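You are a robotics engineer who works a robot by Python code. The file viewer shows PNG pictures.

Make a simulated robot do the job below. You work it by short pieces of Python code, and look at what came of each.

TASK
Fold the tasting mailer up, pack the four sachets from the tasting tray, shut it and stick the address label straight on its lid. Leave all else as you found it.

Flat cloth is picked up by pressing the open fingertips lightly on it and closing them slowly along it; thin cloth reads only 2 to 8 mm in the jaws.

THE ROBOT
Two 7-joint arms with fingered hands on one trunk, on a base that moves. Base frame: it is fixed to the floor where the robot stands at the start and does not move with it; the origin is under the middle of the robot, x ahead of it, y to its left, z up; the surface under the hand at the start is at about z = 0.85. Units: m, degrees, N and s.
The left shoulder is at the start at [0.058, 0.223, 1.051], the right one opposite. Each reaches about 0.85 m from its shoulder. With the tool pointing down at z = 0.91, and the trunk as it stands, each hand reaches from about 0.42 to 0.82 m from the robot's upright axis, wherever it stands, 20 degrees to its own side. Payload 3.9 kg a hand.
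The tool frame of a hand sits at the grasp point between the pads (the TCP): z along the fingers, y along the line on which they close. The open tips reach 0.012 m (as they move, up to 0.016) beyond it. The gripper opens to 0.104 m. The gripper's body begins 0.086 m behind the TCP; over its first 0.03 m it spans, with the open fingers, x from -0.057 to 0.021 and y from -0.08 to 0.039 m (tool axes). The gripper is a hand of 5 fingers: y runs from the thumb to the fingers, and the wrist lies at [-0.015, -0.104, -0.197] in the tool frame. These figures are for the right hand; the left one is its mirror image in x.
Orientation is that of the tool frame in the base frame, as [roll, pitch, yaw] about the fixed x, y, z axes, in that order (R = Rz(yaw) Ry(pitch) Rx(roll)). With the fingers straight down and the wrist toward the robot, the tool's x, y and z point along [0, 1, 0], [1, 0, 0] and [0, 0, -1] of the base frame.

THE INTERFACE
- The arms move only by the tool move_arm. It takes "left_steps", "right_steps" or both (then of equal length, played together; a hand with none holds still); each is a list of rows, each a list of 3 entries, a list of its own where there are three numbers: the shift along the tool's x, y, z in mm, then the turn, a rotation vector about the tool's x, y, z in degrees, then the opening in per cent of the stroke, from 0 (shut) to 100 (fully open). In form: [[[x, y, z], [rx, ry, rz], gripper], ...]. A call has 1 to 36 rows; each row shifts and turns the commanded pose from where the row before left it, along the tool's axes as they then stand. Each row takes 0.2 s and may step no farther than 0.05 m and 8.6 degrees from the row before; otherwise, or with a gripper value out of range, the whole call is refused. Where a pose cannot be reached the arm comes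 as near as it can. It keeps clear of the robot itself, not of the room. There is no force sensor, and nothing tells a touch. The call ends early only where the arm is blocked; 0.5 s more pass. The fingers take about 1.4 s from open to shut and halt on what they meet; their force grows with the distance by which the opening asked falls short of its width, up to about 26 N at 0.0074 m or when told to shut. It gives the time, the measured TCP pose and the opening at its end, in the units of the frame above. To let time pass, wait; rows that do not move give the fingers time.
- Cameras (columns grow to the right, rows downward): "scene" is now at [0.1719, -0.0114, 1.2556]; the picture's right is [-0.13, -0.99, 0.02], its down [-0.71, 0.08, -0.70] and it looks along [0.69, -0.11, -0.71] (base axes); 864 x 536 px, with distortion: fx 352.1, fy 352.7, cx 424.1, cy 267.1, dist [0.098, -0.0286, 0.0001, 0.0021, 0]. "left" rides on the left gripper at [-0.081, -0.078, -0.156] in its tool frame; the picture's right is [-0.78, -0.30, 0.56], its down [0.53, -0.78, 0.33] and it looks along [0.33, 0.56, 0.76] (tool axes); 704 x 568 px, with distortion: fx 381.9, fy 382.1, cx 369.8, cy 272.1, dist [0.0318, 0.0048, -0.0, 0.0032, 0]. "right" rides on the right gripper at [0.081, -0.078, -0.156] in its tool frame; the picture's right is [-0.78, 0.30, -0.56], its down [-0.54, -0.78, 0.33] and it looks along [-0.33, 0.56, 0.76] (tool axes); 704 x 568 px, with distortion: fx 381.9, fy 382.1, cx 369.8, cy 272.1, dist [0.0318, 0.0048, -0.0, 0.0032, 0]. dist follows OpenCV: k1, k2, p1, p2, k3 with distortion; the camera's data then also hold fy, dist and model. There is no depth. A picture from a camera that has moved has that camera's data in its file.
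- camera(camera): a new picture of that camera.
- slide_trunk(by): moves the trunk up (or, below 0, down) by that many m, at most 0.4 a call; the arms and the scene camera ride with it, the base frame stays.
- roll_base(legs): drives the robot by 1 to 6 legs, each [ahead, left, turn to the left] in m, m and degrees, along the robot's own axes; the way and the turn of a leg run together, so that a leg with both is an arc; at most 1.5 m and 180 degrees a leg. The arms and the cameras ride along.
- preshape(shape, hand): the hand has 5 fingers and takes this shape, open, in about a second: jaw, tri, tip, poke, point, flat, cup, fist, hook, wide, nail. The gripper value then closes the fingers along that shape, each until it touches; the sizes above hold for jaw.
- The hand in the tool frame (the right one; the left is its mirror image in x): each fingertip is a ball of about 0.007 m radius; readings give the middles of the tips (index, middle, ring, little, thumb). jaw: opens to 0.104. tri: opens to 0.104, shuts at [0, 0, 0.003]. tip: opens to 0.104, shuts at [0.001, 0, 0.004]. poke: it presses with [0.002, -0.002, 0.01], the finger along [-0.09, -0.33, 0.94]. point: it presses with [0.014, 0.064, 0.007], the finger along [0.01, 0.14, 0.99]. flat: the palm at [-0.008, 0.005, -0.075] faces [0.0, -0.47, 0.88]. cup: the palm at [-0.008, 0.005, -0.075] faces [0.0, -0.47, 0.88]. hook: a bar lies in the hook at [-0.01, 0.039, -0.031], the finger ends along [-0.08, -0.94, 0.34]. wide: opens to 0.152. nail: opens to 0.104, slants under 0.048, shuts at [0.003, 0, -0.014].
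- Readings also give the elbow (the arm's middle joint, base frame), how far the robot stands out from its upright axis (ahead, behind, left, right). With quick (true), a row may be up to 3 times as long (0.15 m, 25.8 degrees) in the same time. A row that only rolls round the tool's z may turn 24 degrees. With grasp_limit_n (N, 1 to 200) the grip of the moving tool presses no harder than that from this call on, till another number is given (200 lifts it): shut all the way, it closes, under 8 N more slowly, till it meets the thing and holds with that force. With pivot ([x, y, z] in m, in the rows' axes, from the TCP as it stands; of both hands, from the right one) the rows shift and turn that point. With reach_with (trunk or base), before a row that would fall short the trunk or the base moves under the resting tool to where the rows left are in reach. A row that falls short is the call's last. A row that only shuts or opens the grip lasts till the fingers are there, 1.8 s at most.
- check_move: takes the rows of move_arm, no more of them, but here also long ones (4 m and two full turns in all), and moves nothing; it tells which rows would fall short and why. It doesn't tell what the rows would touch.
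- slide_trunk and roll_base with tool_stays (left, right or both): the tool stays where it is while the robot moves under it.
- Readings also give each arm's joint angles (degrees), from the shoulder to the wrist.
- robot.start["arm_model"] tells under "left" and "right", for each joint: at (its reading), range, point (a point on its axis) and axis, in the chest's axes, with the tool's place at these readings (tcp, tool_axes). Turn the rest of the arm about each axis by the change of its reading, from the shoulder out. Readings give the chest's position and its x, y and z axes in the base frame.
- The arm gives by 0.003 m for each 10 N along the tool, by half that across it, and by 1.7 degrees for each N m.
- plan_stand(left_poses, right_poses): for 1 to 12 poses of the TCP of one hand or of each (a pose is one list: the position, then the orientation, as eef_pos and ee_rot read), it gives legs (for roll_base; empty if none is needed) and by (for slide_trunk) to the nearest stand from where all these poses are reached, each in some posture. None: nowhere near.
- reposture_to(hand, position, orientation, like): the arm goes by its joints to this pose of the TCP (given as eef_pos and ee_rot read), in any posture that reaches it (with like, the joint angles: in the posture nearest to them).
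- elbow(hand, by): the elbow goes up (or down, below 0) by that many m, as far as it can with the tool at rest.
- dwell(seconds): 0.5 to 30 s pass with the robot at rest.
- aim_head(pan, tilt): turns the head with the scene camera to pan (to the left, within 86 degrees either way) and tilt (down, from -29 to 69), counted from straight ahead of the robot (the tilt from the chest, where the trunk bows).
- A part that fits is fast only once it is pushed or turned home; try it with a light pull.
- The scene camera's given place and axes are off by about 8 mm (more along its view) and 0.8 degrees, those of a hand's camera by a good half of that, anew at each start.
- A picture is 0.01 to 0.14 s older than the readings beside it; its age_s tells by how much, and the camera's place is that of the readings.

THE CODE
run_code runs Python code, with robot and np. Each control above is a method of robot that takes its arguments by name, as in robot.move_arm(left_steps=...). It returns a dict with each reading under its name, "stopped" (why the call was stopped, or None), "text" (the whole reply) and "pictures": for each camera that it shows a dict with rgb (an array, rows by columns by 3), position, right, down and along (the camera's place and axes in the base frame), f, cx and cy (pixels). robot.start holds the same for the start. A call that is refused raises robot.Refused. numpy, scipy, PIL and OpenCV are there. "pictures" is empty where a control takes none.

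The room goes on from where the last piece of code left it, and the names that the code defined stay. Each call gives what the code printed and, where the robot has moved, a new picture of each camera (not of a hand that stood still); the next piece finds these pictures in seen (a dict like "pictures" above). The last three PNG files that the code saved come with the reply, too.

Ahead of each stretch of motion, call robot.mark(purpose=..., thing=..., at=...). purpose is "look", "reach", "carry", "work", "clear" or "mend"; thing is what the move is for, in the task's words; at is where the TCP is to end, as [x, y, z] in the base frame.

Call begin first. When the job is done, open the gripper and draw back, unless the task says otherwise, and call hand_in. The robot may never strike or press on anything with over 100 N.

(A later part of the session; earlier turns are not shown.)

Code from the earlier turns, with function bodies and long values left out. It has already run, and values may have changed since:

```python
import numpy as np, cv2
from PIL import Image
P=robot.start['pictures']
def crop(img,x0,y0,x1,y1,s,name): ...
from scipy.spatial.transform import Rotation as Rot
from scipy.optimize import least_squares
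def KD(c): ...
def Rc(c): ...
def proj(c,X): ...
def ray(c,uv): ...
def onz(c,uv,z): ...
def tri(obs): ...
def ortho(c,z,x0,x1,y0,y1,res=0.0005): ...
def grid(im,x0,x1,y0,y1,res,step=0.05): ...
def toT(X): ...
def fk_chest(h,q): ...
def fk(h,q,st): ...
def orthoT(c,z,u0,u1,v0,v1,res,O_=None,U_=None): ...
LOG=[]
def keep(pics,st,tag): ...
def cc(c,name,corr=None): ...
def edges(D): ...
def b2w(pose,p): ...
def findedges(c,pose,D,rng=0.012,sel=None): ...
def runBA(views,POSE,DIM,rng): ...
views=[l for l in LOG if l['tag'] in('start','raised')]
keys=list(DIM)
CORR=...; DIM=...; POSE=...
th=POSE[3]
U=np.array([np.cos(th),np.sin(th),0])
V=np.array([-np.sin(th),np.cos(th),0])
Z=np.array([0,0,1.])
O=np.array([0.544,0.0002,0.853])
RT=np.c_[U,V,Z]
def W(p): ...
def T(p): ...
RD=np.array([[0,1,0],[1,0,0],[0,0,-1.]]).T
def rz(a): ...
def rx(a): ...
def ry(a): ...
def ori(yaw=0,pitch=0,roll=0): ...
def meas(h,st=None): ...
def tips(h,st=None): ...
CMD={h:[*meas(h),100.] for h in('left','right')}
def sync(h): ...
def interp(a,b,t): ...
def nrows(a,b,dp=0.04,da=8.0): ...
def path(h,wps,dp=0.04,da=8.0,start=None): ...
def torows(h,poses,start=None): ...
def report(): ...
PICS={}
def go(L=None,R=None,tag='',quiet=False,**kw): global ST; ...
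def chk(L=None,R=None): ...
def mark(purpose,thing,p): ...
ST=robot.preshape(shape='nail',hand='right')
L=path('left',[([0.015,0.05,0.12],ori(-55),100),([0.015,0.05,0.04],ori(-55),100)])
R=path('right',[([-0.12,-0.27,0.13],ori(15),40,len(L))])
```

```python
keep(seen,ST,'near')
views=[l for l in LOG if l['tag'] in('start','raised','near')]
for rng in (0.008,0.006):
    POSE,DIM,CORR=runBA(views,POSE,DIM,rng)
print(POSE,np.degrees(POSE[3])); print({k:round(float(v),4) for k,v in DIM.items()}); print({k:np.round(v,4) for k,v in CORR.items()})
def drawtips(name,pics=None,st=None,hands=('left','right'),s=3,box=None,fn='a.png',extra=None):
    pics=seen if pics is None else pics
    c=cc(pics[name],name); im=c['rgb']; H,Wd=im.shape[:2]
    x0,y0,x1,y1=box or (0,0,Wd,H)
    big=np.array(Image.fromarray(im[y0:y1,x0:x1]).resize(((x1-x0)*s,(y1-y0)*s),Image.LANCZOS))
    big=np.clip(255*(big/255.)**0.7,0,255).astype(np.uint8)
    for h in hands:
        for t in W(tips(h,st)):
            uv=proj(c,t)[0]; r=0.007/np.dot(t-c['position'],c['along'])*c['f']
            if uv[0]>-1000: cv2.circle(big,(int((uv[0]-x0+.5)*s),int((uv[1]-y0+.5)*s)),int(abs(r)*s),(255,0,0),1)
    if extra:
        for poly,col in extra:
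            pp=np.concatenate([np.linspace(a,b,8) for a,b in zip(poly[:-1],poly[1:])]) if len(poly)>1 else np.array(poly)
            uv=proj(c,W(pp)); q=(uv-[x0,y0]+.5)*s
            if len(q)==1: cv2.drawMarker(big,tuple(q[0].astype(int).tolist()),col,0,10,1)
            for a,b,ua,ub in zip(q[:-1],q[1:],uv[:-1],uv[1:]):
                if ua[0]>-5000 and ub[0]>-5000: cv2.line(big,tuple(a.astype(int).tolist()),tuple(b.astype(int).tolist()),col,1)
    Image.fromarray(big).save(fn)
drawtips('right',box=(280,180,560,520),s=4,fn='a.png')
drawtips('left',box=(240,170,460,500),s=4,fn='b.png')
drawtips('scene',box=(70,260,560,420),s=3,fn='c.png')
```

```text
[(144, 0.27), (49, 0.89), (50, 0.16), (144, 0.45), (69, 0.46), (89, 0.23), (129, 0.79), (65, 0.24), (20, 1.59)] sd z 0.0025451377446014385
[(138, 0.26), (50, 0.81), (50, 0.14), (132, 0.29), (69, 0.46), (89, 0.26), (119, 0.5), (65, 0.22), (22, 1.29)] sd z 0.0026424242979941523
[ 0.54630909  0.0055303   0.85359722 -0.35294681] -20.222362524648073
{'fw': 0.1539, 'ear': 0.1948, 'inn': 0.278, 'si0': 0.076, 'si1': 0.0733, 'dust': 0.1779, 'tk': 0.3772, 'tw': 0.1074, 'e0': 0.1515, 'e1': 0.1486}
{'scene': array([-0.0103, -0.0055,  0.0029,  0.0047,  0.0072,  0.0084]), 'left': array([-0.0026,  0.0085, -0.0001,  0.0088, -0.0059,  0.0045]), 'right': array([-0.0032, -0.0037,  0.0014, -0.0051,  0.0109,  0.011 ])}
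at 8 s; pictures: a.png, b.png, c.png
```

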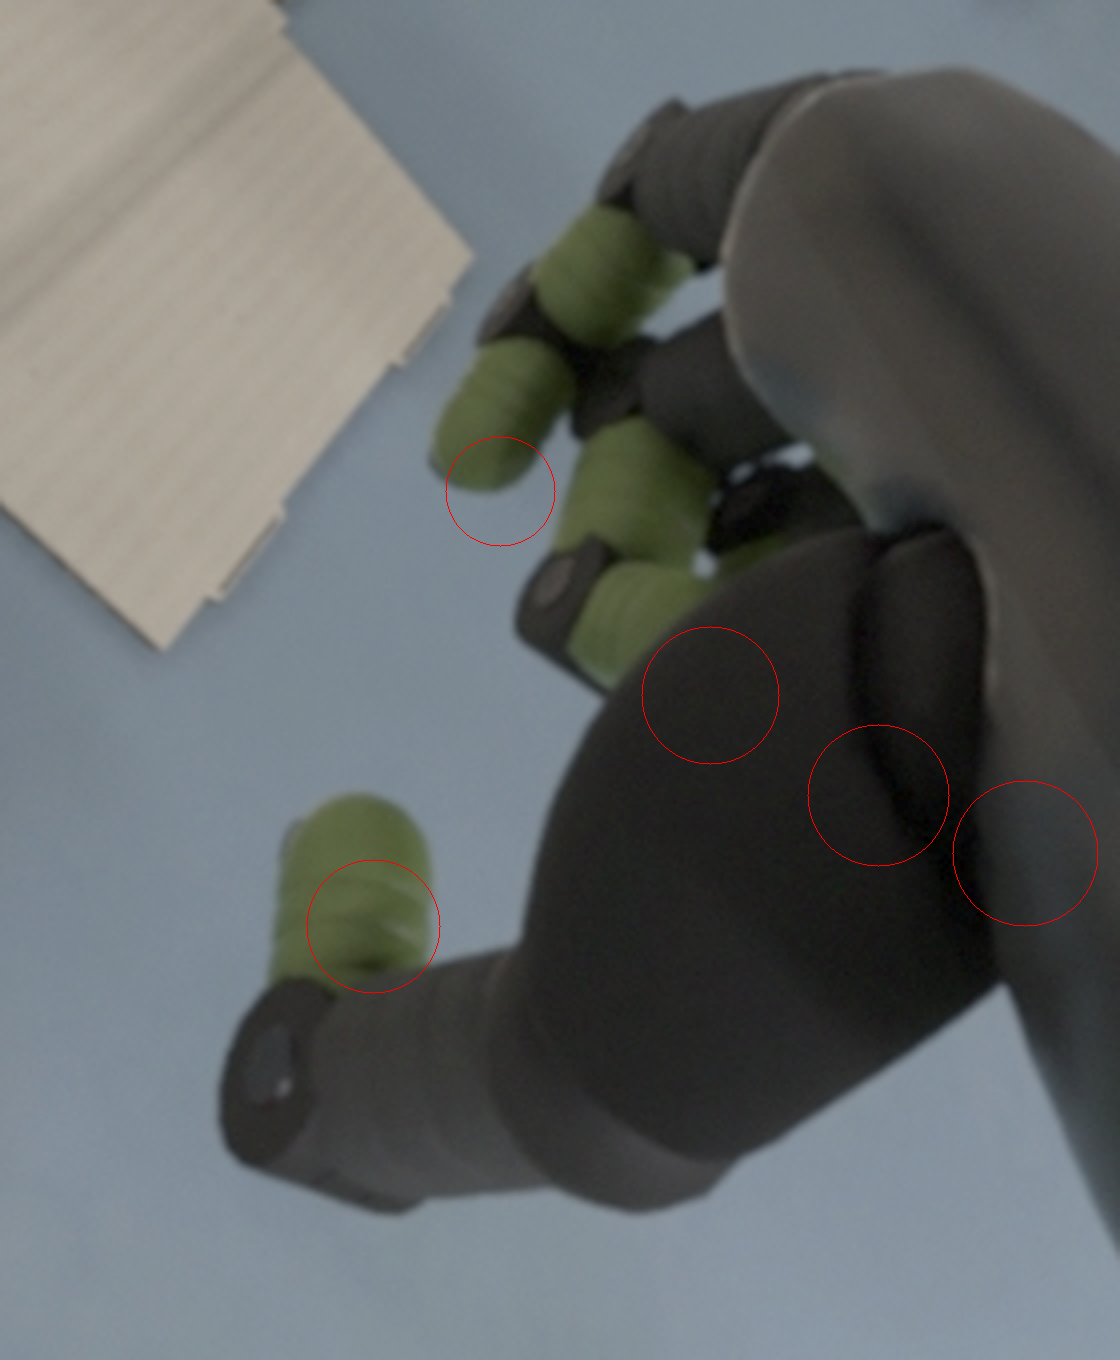

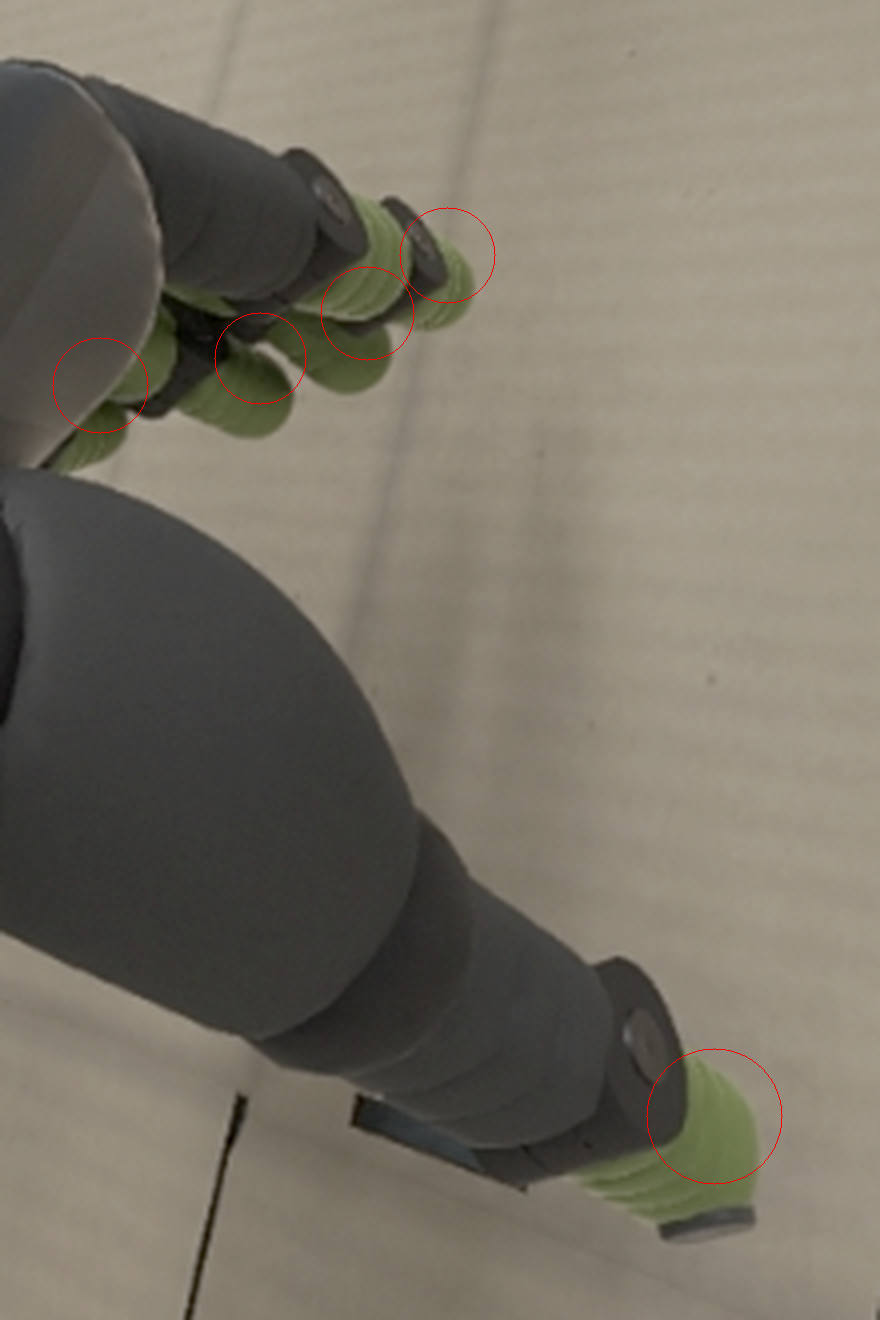

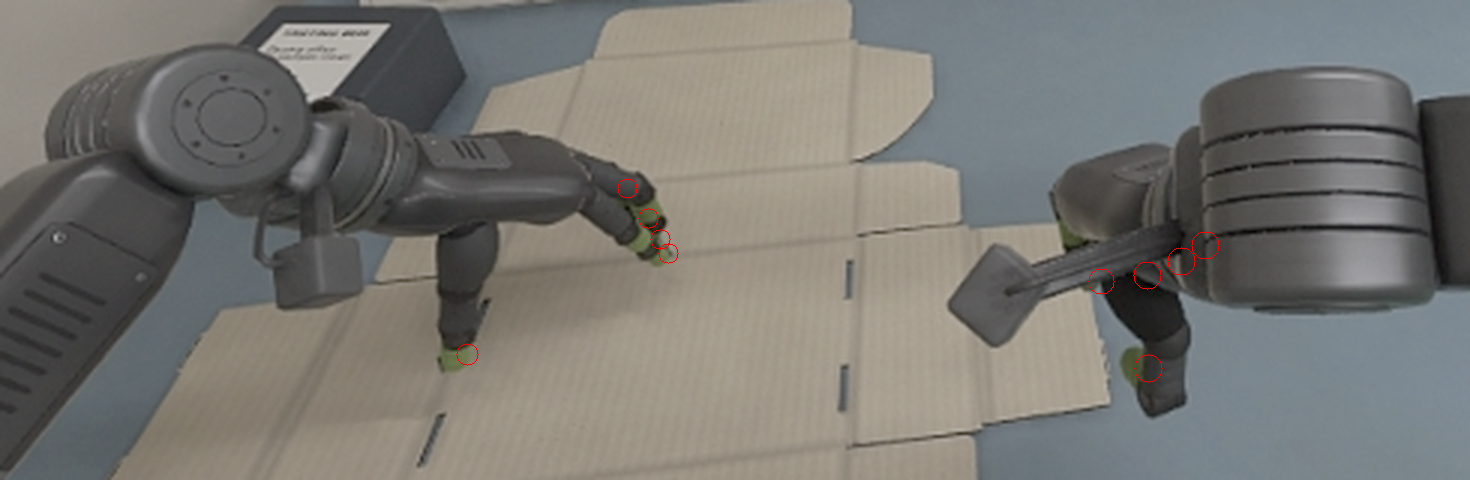

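```python
def fresh(names=('scene','left','right')):
    out={}
    for n in names:
        r=robot.camera(camera=n); out[n]=r['pictures'][n]
    PICS.update(out); return out
F=fresh()
LOG=[l for l in LOG if l['tag']!='near']; keep(F,ST,'near')
TIPOBS=[]  # (camera name, cam, world point, pixel, sigma)
def addtip(name,cam,st,h,tool_pt,uv,sig=1.2):
    p,R=meas(h,st); TIPOBS.append((name,cam,W(p+R@np.array(tool_pt)),np.array(uv,float),sig))
s0=robot.start
for tp,uv in (([-0.0057,0.0585,0.003],(347,240.8)),([0.011,0.059,0.0042],(326,256.5)),([0.028,0.0597,-0.0003],(301.5,267.8)),([0,-0.0592,0.002],(412,459.5))):
    addtip('left',P['left'],s0,'left',tp,uv)
for tp,uv in (([0.0057,0.0585,0.003],(391.3,250)),([-0.011,0.059,0.0042],(412,266.5)),([-0.028,0.0597,-0.0003],(437.5,278)),([0,-0.0592,0.002],(323.3,479.5))):
    addtip('right',P['right'],s0,'right',tp,uv)
addtip('scene',P['scene'],s0,'right',[0,-0.0592,0.002],(290+1170/6-.5,880/6-.5),1.5)
addtip('scene',P['scene'],s0,'right',[0.0057,0.0585,0.003],(290+1002/6-.5,608/6-.5),1.5)
addtip('scene',P['scene'],s0,'right',[-0.011,0.059,0.0042],(290+1082/6-.5,608/6-.5),1.5)
addtip('scene',F['scene'],ST,'left',[0,-0.0592,0.002],(70+455/3-.5,260+359/3-.5),1.5)
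addtip('scene',F['scene'],ST,'left',[-0.0057,0.0585,0.003],(70+660/3-.5,260+257/3-.5),1.5)
def runBA(views,POSE,DIM,rng,EPS):
    obs=[]
    for l,e in zip(views,EPS):
        obs.append(findedges(cc(cc(l['cam'],l['name']),None,e),POSE+(OFF0 if l['tag']=='start' else 0),DIM,rng))
    nv=len(views)
    x0=np.r_[POSE,[DIM[k] for k in keys],CORR['scene'],CORR['left'],CORR['right'],OFF0[[0,1,3]],np.ravel(EPS)]
    n=4+len(keys)
    def unpack(x):
        return x[:4],dict(zip(keys,x[4:n])),dict(scene=x[n:n+6],left=x[n+6:n+12],right=x[n+12:n+18]),np.array([x[n+18],x[n+19],0,x[n+20]]),x[n+21:].reshape(nv,6)
    def res(x,per=False):
        pose0,D,C,off,E=unpack(x); pts,nr=edges(D); R=[]
        for l,o,e in zip(views,obs,E):
            if not o: continue
            pose=pose0+(off if l['tag']=='start' else 0)
            c=cc(cc(l['cam'],l['name'],C[l['name']]),None,e); idx=[i for i,_ in o]; uv=np.array([u for _,u in o])
            X=onz(c,uv,pose[2]); d=X-b2w(pose,pts[idx]); nn=b2w([0,0,0,pose[3]],nr[idx])
            R.append((d*nn).sum(1)/0.0012)
        tr=[(proj(cc(c,nm,C[nm]),X)[0]-uv)/sg for nm,c,X,uv,sg in TIPOBS]
        if per: return [(len(r),round(float(np.std(r)*1.2),2)) for r in R],np.round(tr,1).tolist()
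        R+=tr
        R.append(C['scene']/np.r_[0.006,0.006,0.01,[0.012]*3])
        for k in ('left','right'): R.append(C[k]/np.r_[0.003,0.003,0.005,[0.007]*3])
        R.append(off[[0,1,3]]/[0.005,0.005,0.008]); R.append((E/np.r_[[0.0008]*3,[0.002]*3]).ravel())
        return np.concatenate(R)
    s=least_squares(res,x0,loss='soft_l1',x_scale=0.01,max_nfev=40)
    cov=np.linalg.inv(s.jac.T@s.jac); print(res(s.x,True),'sd z',np.sqrt(cov[2,2]))
    return unpack(s.x)
views=[l for l in LOG if l['tag'] in('start','raised','near')]
OFF0=np.zeros(4); EPS=np.zeros((len(views),6))
for rng in (0.008,0.006):
    POSE,DIM,CORR,OFF0,EPS=runBA(views,POSE,DIM,rng,EPS)
print(POSE,np.degrees(POSE[3]),T(POSE[:3])); print({k:round(float(v),4) for k,v in DIM.items()}); print({k:np.round(v,4) for k,v in CORR.items()},OFF0,np.round(EPS*1000,1))
drawtips('right',pics=F,box=(280,180,560,520),s=4,fn='a.png')
drawtips('scene',pics=F,box=(70,260,560,420),s=3,fn='c.png')
```

```text
([(144, 0.25), (49, 0.16), (50, 0.1), (144, 0.45), (69, 0.22), (89, 0.2), (129, 0.62), (22, 0.37), (65, 0.16)], [[-0.4, 0.3], [0.3, 0.5], [-0.7, 1.1], [0.0, -0.6], [-0.1, 0.9], [-0.1, 0.4], [0.7, 0.9], [0.2, -0.5], [-0.4, -0.1], [0.0, -0.1], [-0.1, 0.1], [-0.1, -0.6], [-0.5, -0.6]]) sd z 0.001403604939994851
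([(137, 0.22), (51, 0.13), (50, 0.09), (134, 0.36), (69, 0.18), (89, 0.17), (122, 0.49), (24, 0.29), (65, 0.14)], [[-0.4, 0.4], [0.4, 0.6], [-0.7, 1.1], [0.0, -0.7], [-0.1, 0.8], [-0.1, 0.4], [0.7, 0.9], [0.1, -0.6], [-0.6, -0.2], [-0.0, -0.1], [-0.2, 0.1], [-0.1, -0.6], [-0.5, -0.7]]) sd z 0.0014254708386185675
[ 0.54628854 -0.00130971  0.8499048  -0.36169771] -20.72375212019058 [ 0.00267678 -0.00059289 -0.0030952 ]
{'fw': 0.1546, 'ear': 0.1955, 'inn': 0.279, 'si0': 0.0763, 'si1': 0.0737, 'dust': 0.1786, 'tk': 0.379, 'tw': 0.1078, 'e0': 0.1522, 'e1': 0.1493}
{'scene': array([-0.0072, -0.0037,  0.0033,  0.004 ,  0.0006,  0.0028]), 'left': array([ 0.0016,  0.0061,  0.0003,  0.0038, -0.0062, -0.002 ]), 'right': array([-0.0003,  0.0016,  0.0046, -0.001 ,  0.0061,  0.0043])} [0.00028939 0.00036646 0.         0.00022294] [[-0.2  0.4  0.6  0.6 -0.2  0.2]
 [ 0.1  0.  -0.4  0.1  0.1  0.3]
 [ 0.2 -0.2 -0.1 -0.2 -0.4  0.5]
 [ 0.3 -0.1 -0.2  0.6 -0.5  0. ]
 [ 0.  -0.6  0.3 -1.7 -0.5 -0.1]
 [ 0.6 -0.6  0.2 -1.3 -1.7  0.2]
 [ 0.3  0.1 -0.4  0.1 -0.6  0.2]
 [-0.   0.2 -0.5  0.5  0.5 -1.6]
 [-0.9 -0.3 -0.2 -0.2  2.3  0.4]]
at 8 s; pictures: a.png, c.png
```

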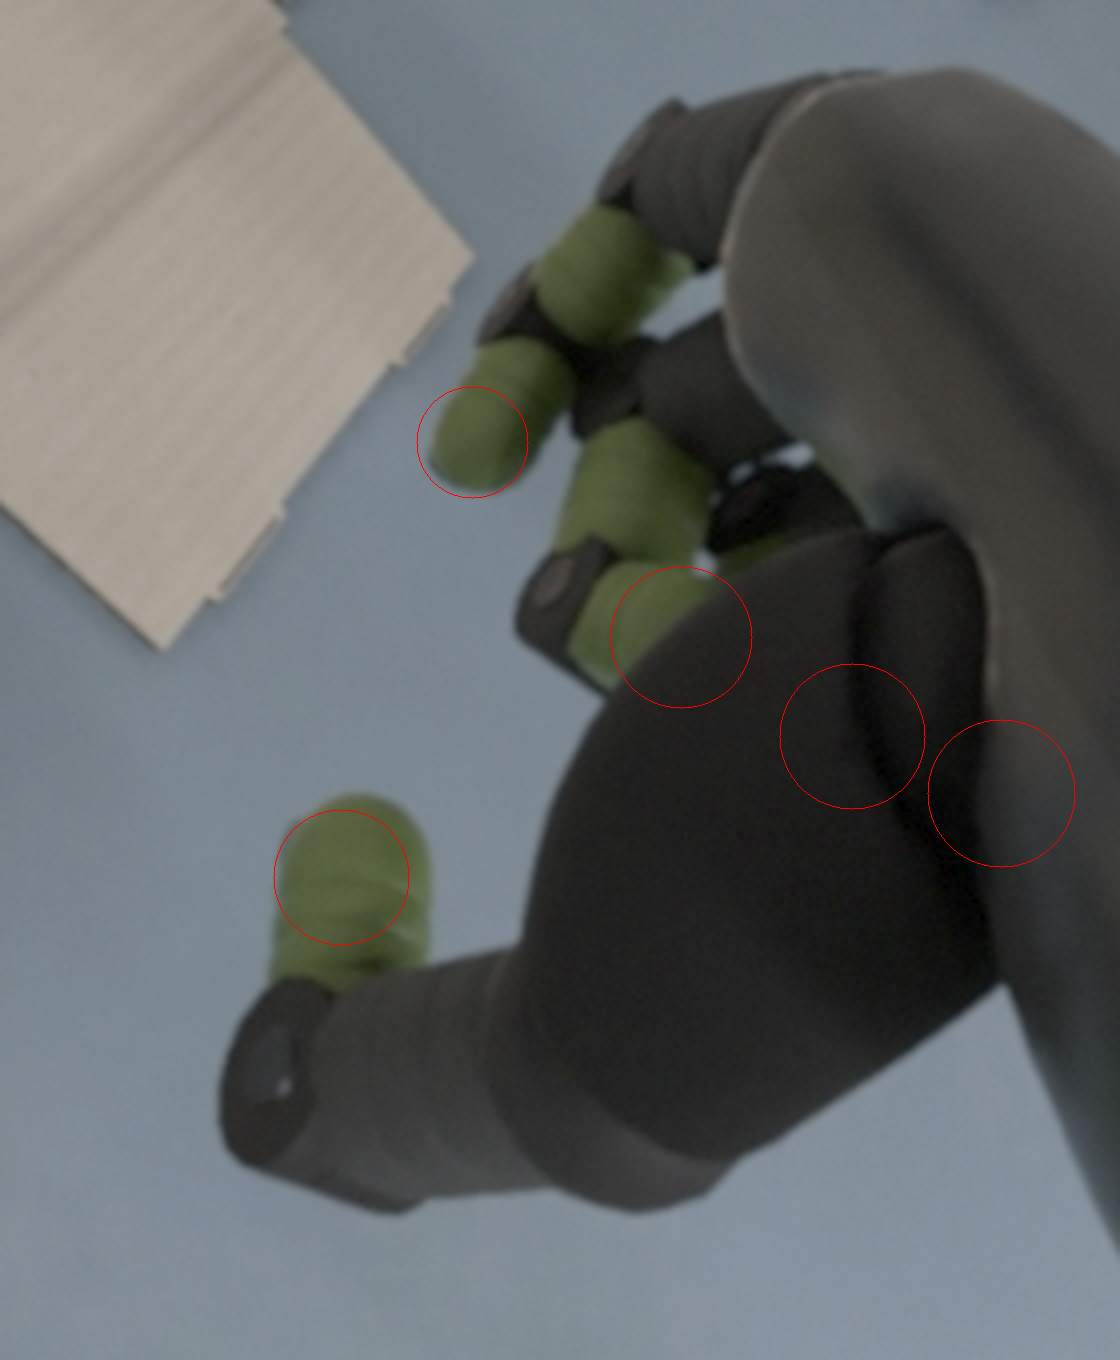

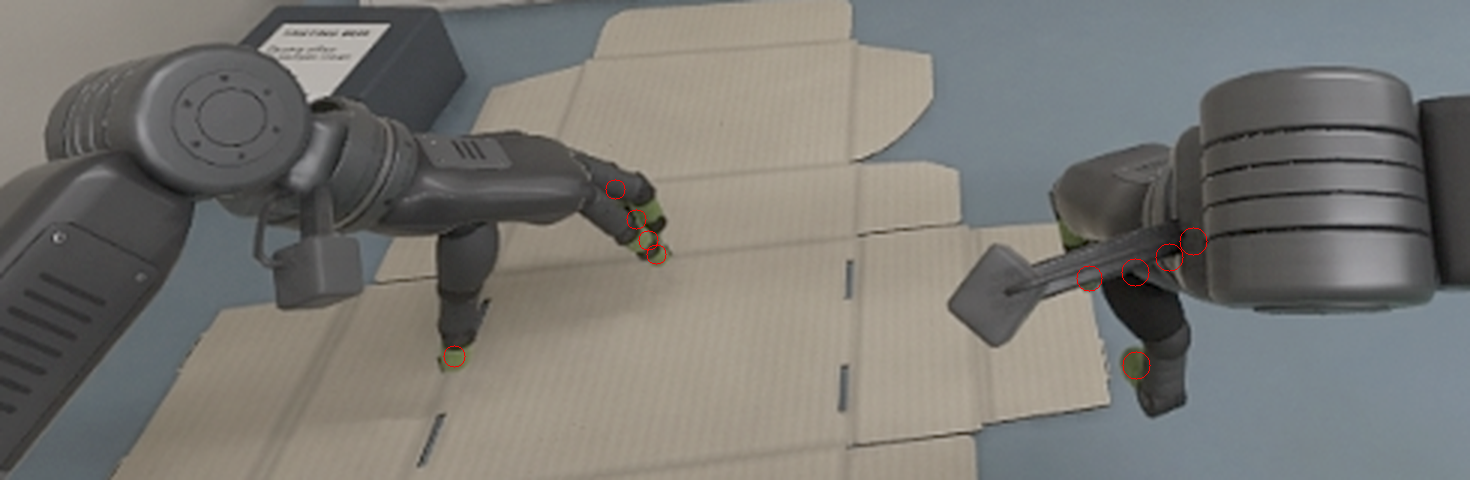

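```python
th=POSE[3]; U=np.array([np.cos(th),np.sin(th),0]); V=np.array([-np.sin(th),np.cos(th),0]); RT=np.c_[U,V,Z]
O=np.array([POSE[0],POSE[1],0.848])
sync('left');sync('right')
mark("reach","tasting mailer",[0.013,0.05,0.0095])
go(L=path('left',[([0.013,0.05,0.018],ori(-55,1.2),100,2),([0.013,0.05,0.0095],None,100,2)]))
crop(F['left']['rgb'],440,470,560,550,10,'a.png')
```

```text
t 9.4
left jaw p [0.0135 0.0506 0.0149] err mm [0.5 0.6 5.4] rot [-0.3  0.3 -0.3] w 0.1034 elbow [-0.33  0.21  0.18] q [46.0, 36.5, -36.1, 72.4, 74.4, -67.8, -42.4]
   tips tool [[-5.1, 57.8, 3.1], [11.0, 59.3, 4.6], [28.0, 60.1, -0.5], [43.2, 57.2, -18.8], [-0.4, -59.9, 1.4]]
   tips bench [[42.8, 0.5, 13.3], [56.8, 8.6, 11.9], [71.0, 17.8, 17.1], [81.4, 29.3, 35.4], [-21.5, 99.3, 11.9]]
right nail p [-0.1254 -0.2675  0.1368] err mm [-2.2 -0.6 -0.7] rot [0. 0. 0.] w 0.0406 elbow [-0.27 -0.61  0.33] q [83.5, 39.4, -87.2, 124.1, -131.2, 79.0, -107.1]
   tips tool [[1.0, 26.4, -13.0], [-9.2, -2.9, -46.3], [-24.4, -7.1, -54.9], [-35.8, -8.3, -62.6], [0.8, -29.3, -14.5]]
   tips bench [[-100.1, -259.8, 149.9], [-125.9, -277.5, 183.0], [-126.1, -293.3, 191.5], [-124.4, -304.7, 199.1], [-153.9, -274.3, 151.2]]
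at 9 s; pictures: scene, left, a.png
```

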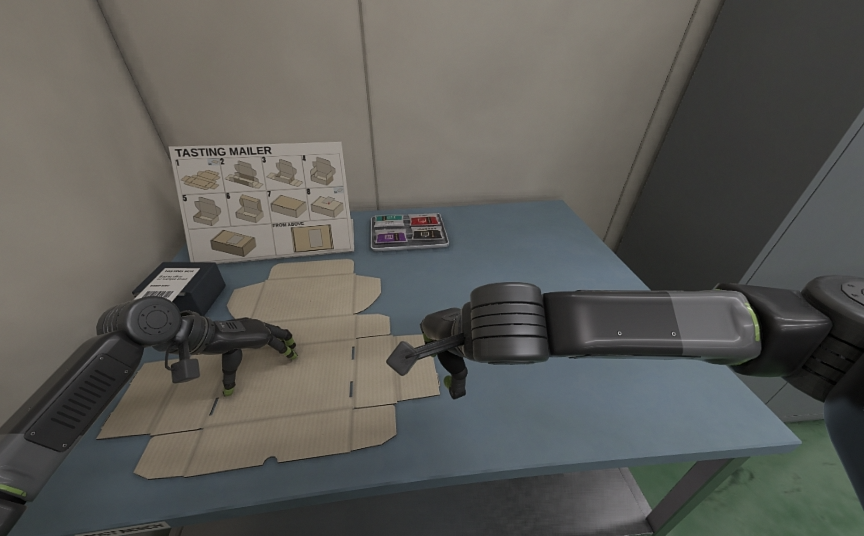

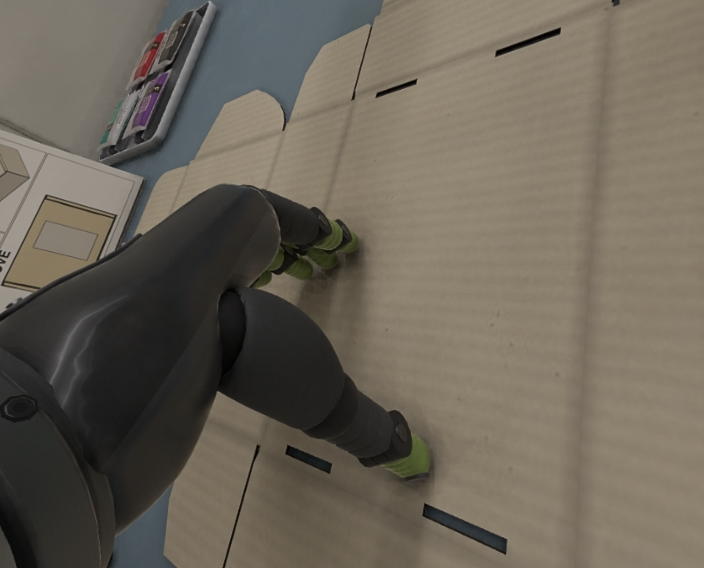

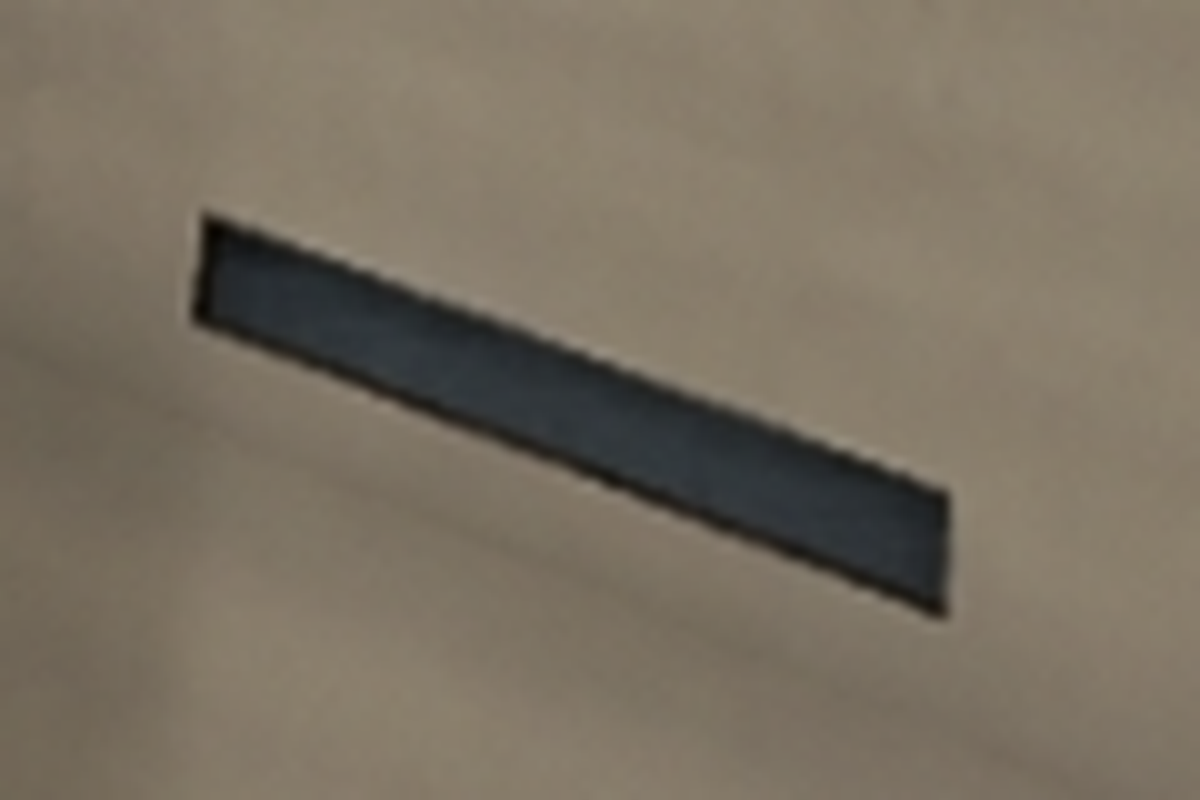

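```python
O[2]=0.850
for h in CMD: CMD[h][0]=CMD[h][0]-[0,0,0.002]
mark("carry","tasting mailer",[-0.002,-0.09,0.010])
go(L=path('left',[([0.012,0.04,0.010],None,100,1),([-0.001,-0.08,0.010],None,100,6),([-0.002,-0.09,0.010],None,100,2)]))
```

```text
t 11.7
left jaw p [-0.0028 -0.0892  0.0124] err mm [-0.8  0.8  2.4] rot [-0.2  0.4 -0.4] w 0.0976 elbow [-0.31  0.16  0.16] q [46.6, 26.4, -43.9, 81.4, 60.9, -65.6, -22.5]
   tips tool [[-5.1, 57.8, 3.1], [10.6, 58.0, 4.1], [28.0, 60.1, -0.5], [43.2, 57.2, -18.8], [0.1, -59.3, 1.2]]
   tips bench [[26.6, -139.3, 10.7], [39.5, -130.3, 9.8], [54.8, -121.9, 14.6], [65.1, -110.4, 32.9], [-37.1, -40.8, 9.8]]
right nail p [-0.1247 -0.2677  0.1345] err mm [-1.6 -0.8 -1. ] rot [0. 0. 0.] w 0.0406 elbow [-0.27 -0.61  0.33] q [83.5, 39.4, -87.2, 124.1, -131.3, 79.0, -107.1]
   tips tool [[1.0, 26.4, -13.0], [-9.2, -2.9, -46.3], [-24.4, -7.1, -54.9], [-35.8, -8.3, -62.6], [0.8, -29.3, -14.5]]
   tips bench [[-99.5, -260.0, 147.6], [-125.3, -277.7, 180.7], [-125.5, -293.5, 189.2], [-123.8, -304.9, 196.8], [-153.3, -274.5, 148.9]]
at 12 s; pictures: scene, left
```

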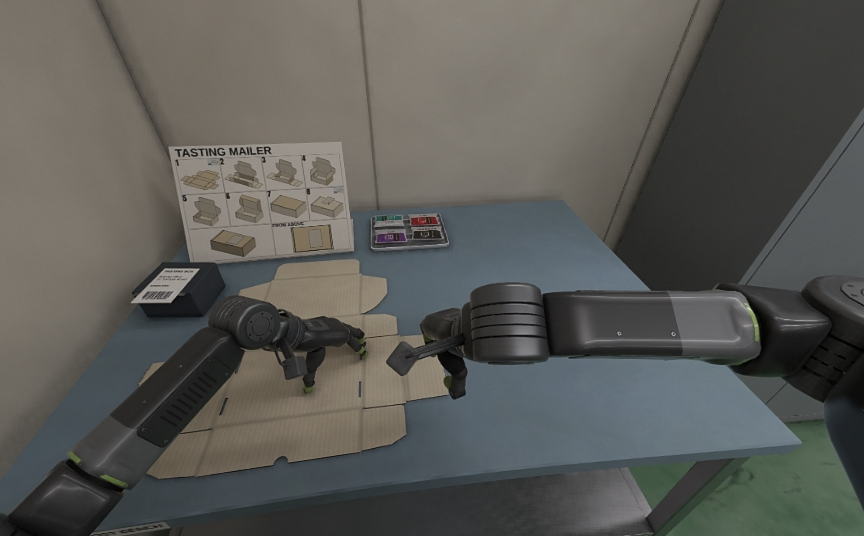

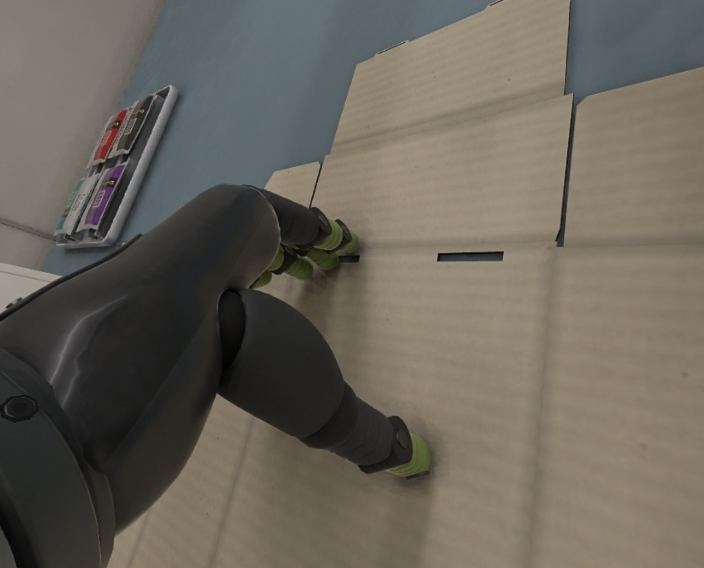

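```python
def fitpose(pics,pose0,sel=None,rngs=(0.02,0.008,0.005),names=None):
    pose=np.array(pose0,float); pts,nr=edges(DIM)
    cams=[cc(c,n) for n,c in pics.items() if names is None or n in names]
    for rng in rngs:
        obs=[findedges(c,pose,DIM,rng,sel) for c in cams]
        def res(x,per=False):
            ps=np.array([x[0],x[1],pose[2],x[2]]); R=[]
            for c,o in zip(cams,obs):
                if not o: continue
                idx=[i for i,_ in o]; uv=np.array([u for _,u in o])
                R.append(((onz(c,uv,ps[2])-b2w(ps,pts[idx]))*b2w([0,0,0,ps[3]],nr[idx])).sum(1)/0.001)
            return [(len(r),round(float(np.median(abs(r))),2)) for r in R] if per else np.concatenate(R)
        s=least_squares(res,pose[[0,1,3]],loss='soft_l1',x_scale=0.01); pose[[0,1,3]]=s.x
    print(res(s.x,True),'blank at',np.round(T(pose[:3]),4),'yaw',round(np.degrees(pose[3]-th),2)); return pose
F=fresh()
POSE=fitpose(F,np.r_[W([0,-0.017,0.0025]),th])
drawtips('left',pics=F,box=(240,170,520,500),s=4,fn='b.png')
```

```text
[(78, 0.38), (17, 3.81), (54, 0.76)] blank at [-0.0029 -0.017   0.0025] yaw 0.06
at 15 s; pictures: b.png
```

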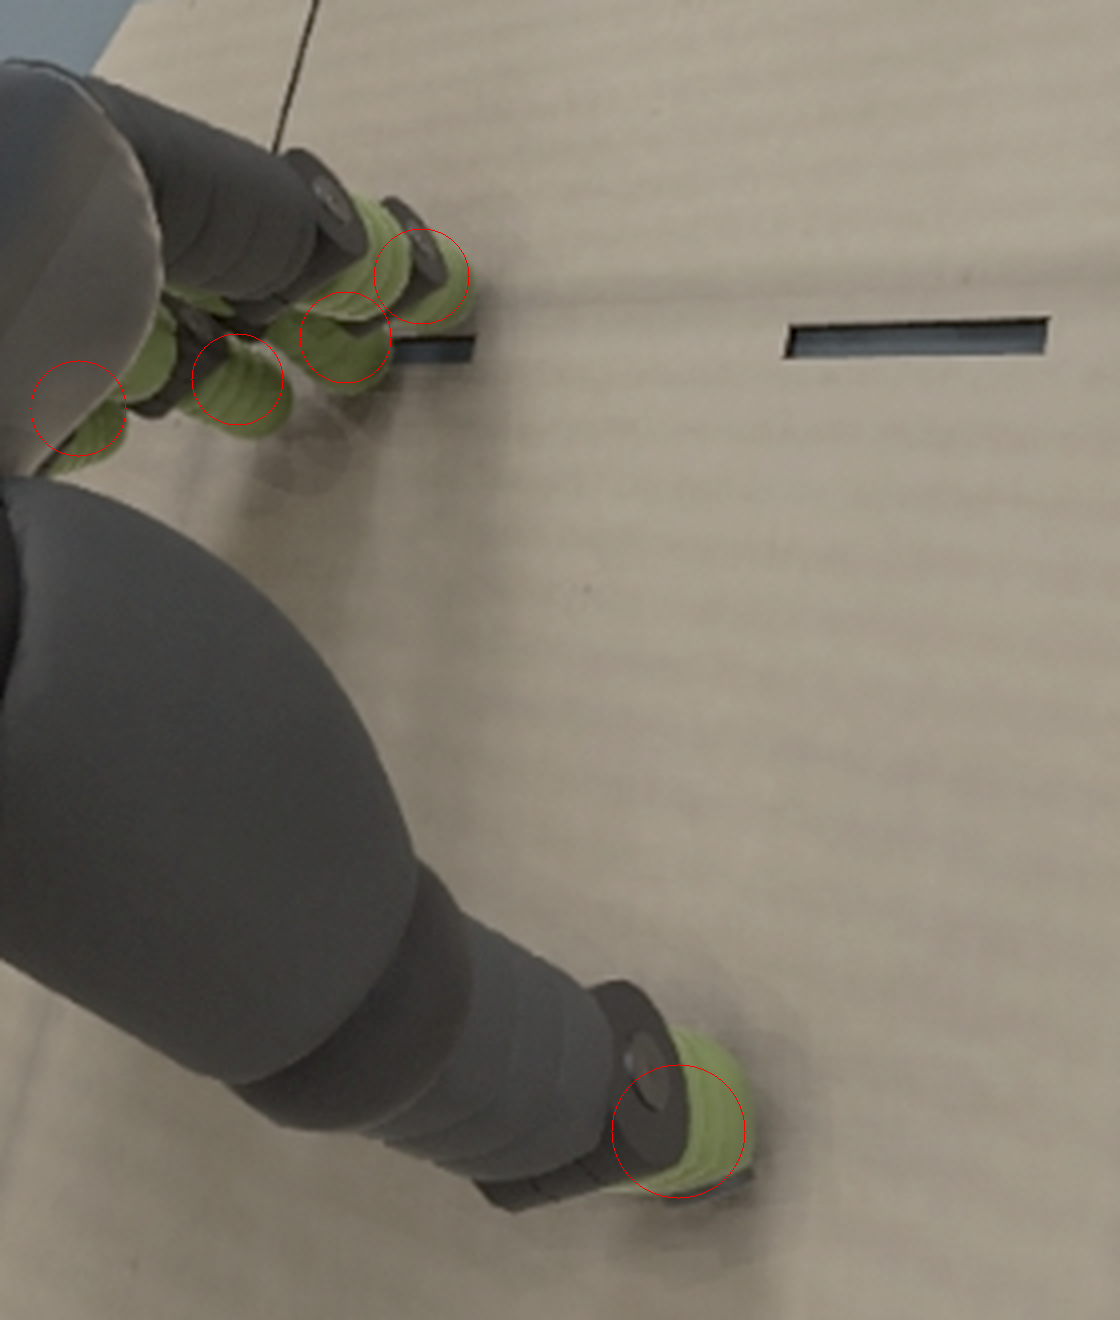

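```python
r=robot.camera(camera='left'); print([k for k in r.keys()]); 
if 'left_fingertips' in r: ST=r; report()
def at(pt,R,tool): return np.array(pt,float)-R@np.array(tool,float)
def B(p):   # blank frame -> bench frame (z from bench top)
    p=np.array(p,float); a=POSE[3]-th; o=T(POSE[:3]); o[2]=0
    return o+p@rz(np.degrees(a)).T
def Byaw(): return np.degrees(POSE[3]-th)
RL=ori(-75,3)
L=path('left',[(CMD['left'][0]+[0,0.005,0.018],None,90,1),(B([0.012,0.055,0.03]),RL,0,5),(B([0.012,0.06,0.012]),RL,0,3)])
RR=ori(0,22); TH=np.array([0.0008,-0.0293,-0.0145])
R=path('right',[(at(B([-0.175,-0.2,0.07]),ori(8,12),TH),ori(8,12),40,4),(at(B([-0.172,-0.085,0.024]),RR,TH),RR,40,5)])
chk(L,R)
```

```text
['stopped', 'text', 'taken', 'pictures']
every row is in reach
left fingertips at the last pose, as now bent (base frame): [[0.557, -0.021, 0.862], [0.573, -0.024, 0.861], [0.59, -0.026, 0.865], [0.605, -0.024, 0.884], [0.573, 0.092, 0.858]]
right fingertips at the last pose, as now bent (base frame): [[0.396, -0.055, 0.893], [0.354, -0.05, 0.913], [0.342, -0.062, 0.919], [0.335, -0.071, 0.925], [0.346, -0.036, 0.873]]
at 17 s; pictures: scene, left
```

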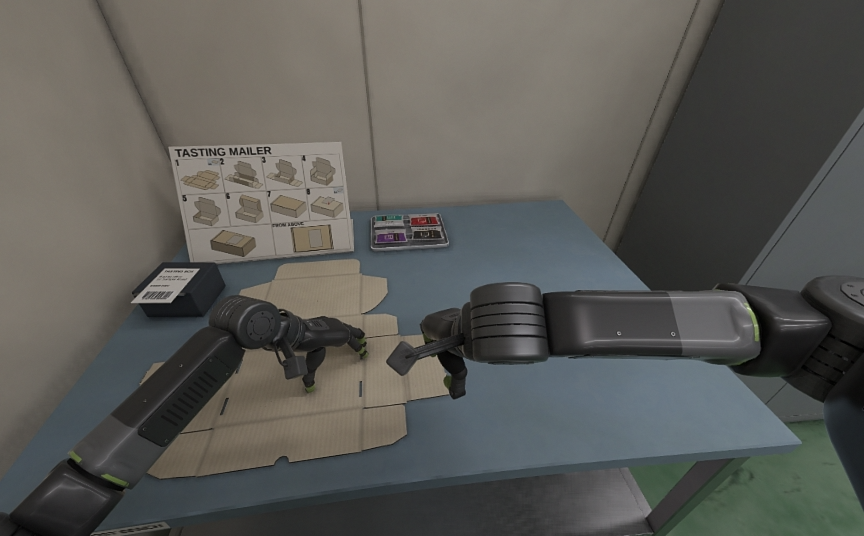

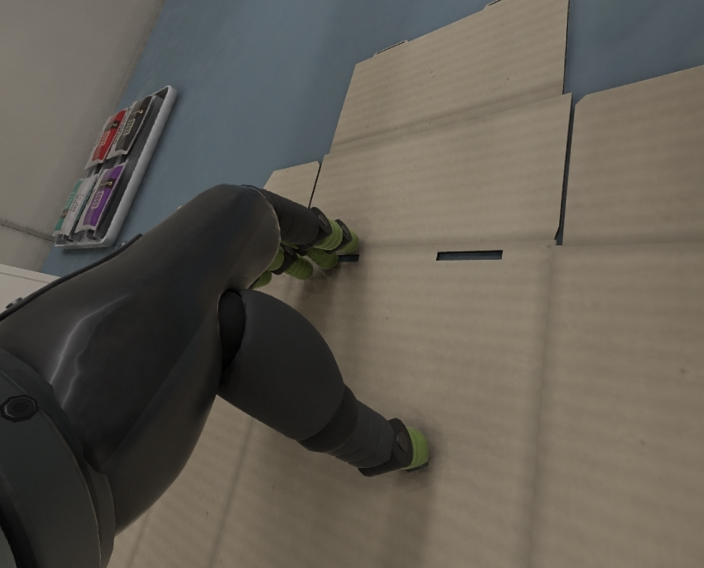

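```python
L=path('left',[(CMD['left'][0]+[0,0.005,0.02],None,90,1),(B([0.012,0.055,0.035]),RL,0,5),(B([0.012,0.06,0.022]),RL,0,4)])
mark("reach","front wall of the mailer",R[-1][0])
go(L,R)
```

```text
t 19.9
left jaw p [0.0072 0.0435 0.0221] err mm [-1.8  0.4  0.1] rot [ 0.1 -0.1 -0.1] w 0.0349 elbow [-0.31  0.2   0.19] q [51.7, 33.3, -37.4, 61.9, 84.7, -78.6, -65.8]
   tips tool [[-6.4, 8.3, 4.1], [11.5, 58.8, 3.7], [27.1, 10.9, -0.1], [42.8, 14.0, -12.8], [-0.3, -16.9, 2.8]]
   tips bench [[3.2, 33.6, 18.4], [33.7, -10.4, 21.4], [36.2, 40.0, 22.7], [52.0, 41.8, 35.5], [2.5, 59.5, 18.4]]
right nail p [-0.1428 -0.1048  0.0212] err mm [-0.6 -1.9 -0.3] rot [-0.1 -0.2 -0. ] w 0.0406 elbow [-0.22 -0.39  0.27] q [76.7, -1.9, -115.2, 104.4, -164.0, 98.8, -61.2]
   tips tool [[1.0, 26.4, -13.0], [-9.2, -2.9, -46.3], [-24.4, -7.1, -54.9], [-35.8, -8.3, -62.6], [0.8, -29.3, -14.5]]
   tips bench [[-123.3, -103.8, 43.2], [-163.0, -113.8, 63.0], [-170.1, -129.0, 69.5], [-174.1, -140.4, 76.2], [-175.4, -104.0, 23.6]]
at 20 s; pictures: scene, right, left
```

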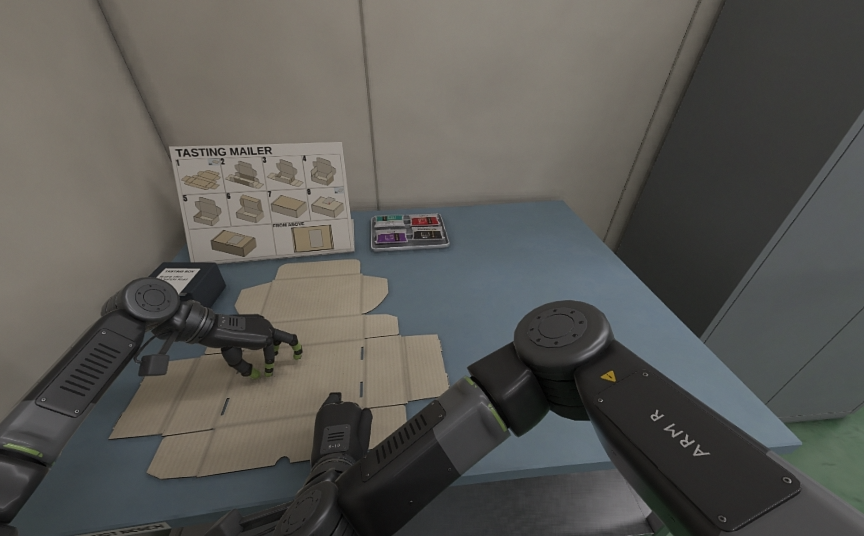

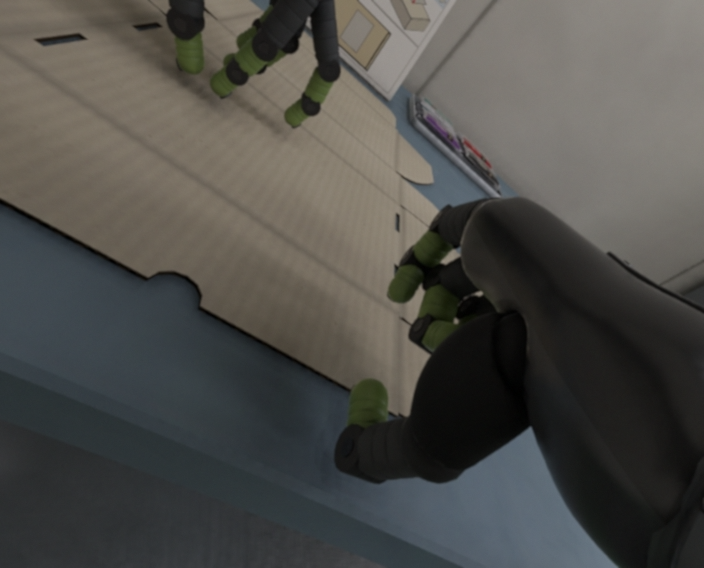

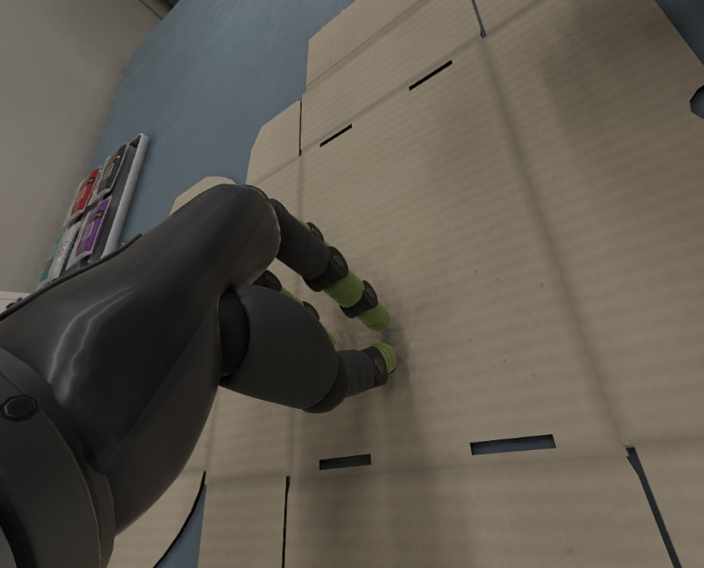

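```python
RL=ori(-75,0)
L=path('left',[(B([0.012,0.06,0.0108]),RL,0,3)])
R=path('right',[(at(B([-0.167,-0.085,0.007]),RR,TH),RR,40,3)])
go(L,R)
```

```text
t 23.3
left jaw p [0.0072 0.0432 0.0146] err mm [-1.9  0.2  3.8] rot [ 0.2  0.2 -0.2] w 0.0025 elbow [-0.3  0.2  0.2] q [52.7, 32.6, -39.2, 61.6, 82.2, -78.7, -64.3]
   tips tool [[-6.2, 4.3, 4.1], [11.1, 18.7, 3.9], [27.6, 3.1, 1.1], [43.0, 6.5, -11.9], [1.5, -6.3, 3.3]]
   tips bench [[2.3, 37.5, 10.5], [22.8, 28.1, 10.7], [34.6, 47.5, 13.6], [50.3, 48.2, 26.6], [7.0, 49.7, 11.3]]
right nail p [-0.1371 -0.1031  0.0061] err mm [ 0.1 -0.1  1.6] rot [ 0.3  0.1 -0.2] w 0.0406 elbow [-0.22 -0.39  0.27] q [76.6, -2.4, -116.7, 102.0, -163.8, 96.2, -60.2]
   tips tool [[1.0, 26.4, -13.0], [-9.2, -2.9, -46.3], [-24.4, -7.1, -54.9], [-35.8, -8.3, -62.6], [0.8, -29.3, -14.5]]
   tips bench [[-117.4, -102.0, 27.9], [-156.9, -112.3, 48.0], [-163.9, -127.6, 54.5], [-167.8, -139.0, 61.2], [-169.7, -102.4, 8.7]]
at 23 s; pictures: scene, right, left
```

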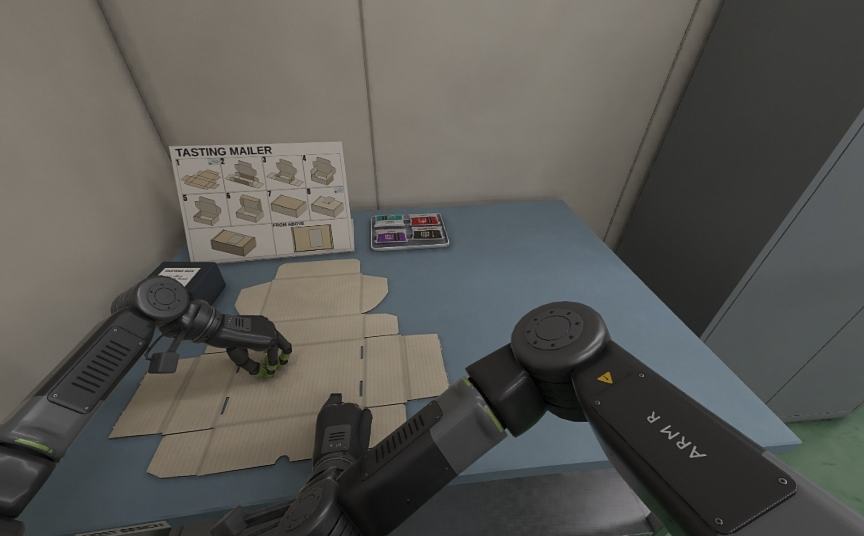

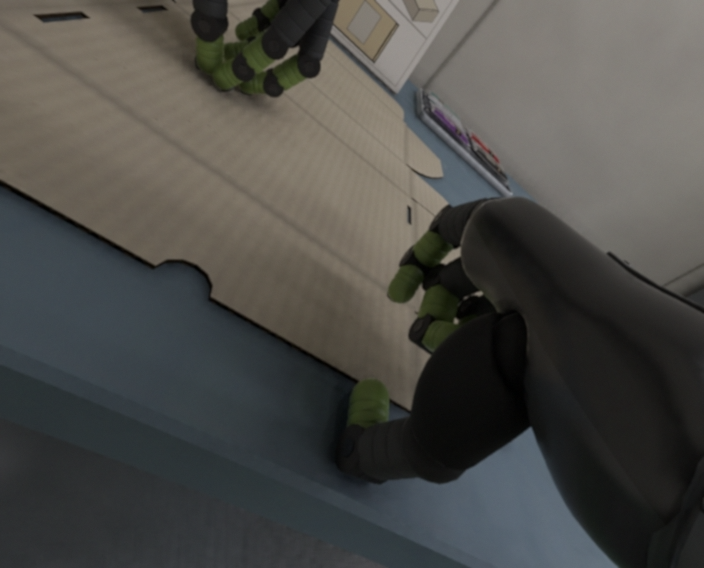

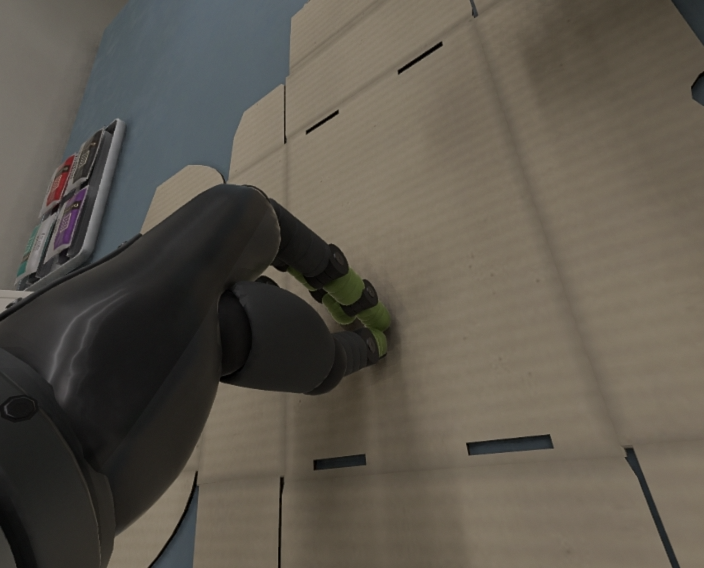

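```python
F=fresh()
POSE=fitpose(F,POSE,rngs=(0.008,0.005))
e=[B([-0.1546,v,0.0028]) for v in (-0.12,0.1)]; e0=[B([-0.1546,v,0.0]) for v in (-0.12,0.1)]
drawtips('right',pics=F,box=(280,320,440,500),s=7,fn='a.png',extra=[(e,(0,255,255)),(e0,(255,255,0))])
drawtips('right',pics=F,box=(130,0,370,330),s=4,fn='b.png',extra=[(e,(0,255,255))])
```

```text
[(97, 0.68), (15, 3.11), (14, 0.43)] blank at [-0.0031 -0.017   0.0025] yaw 0.12
at 23 s; pictures: a.png, b.png
```

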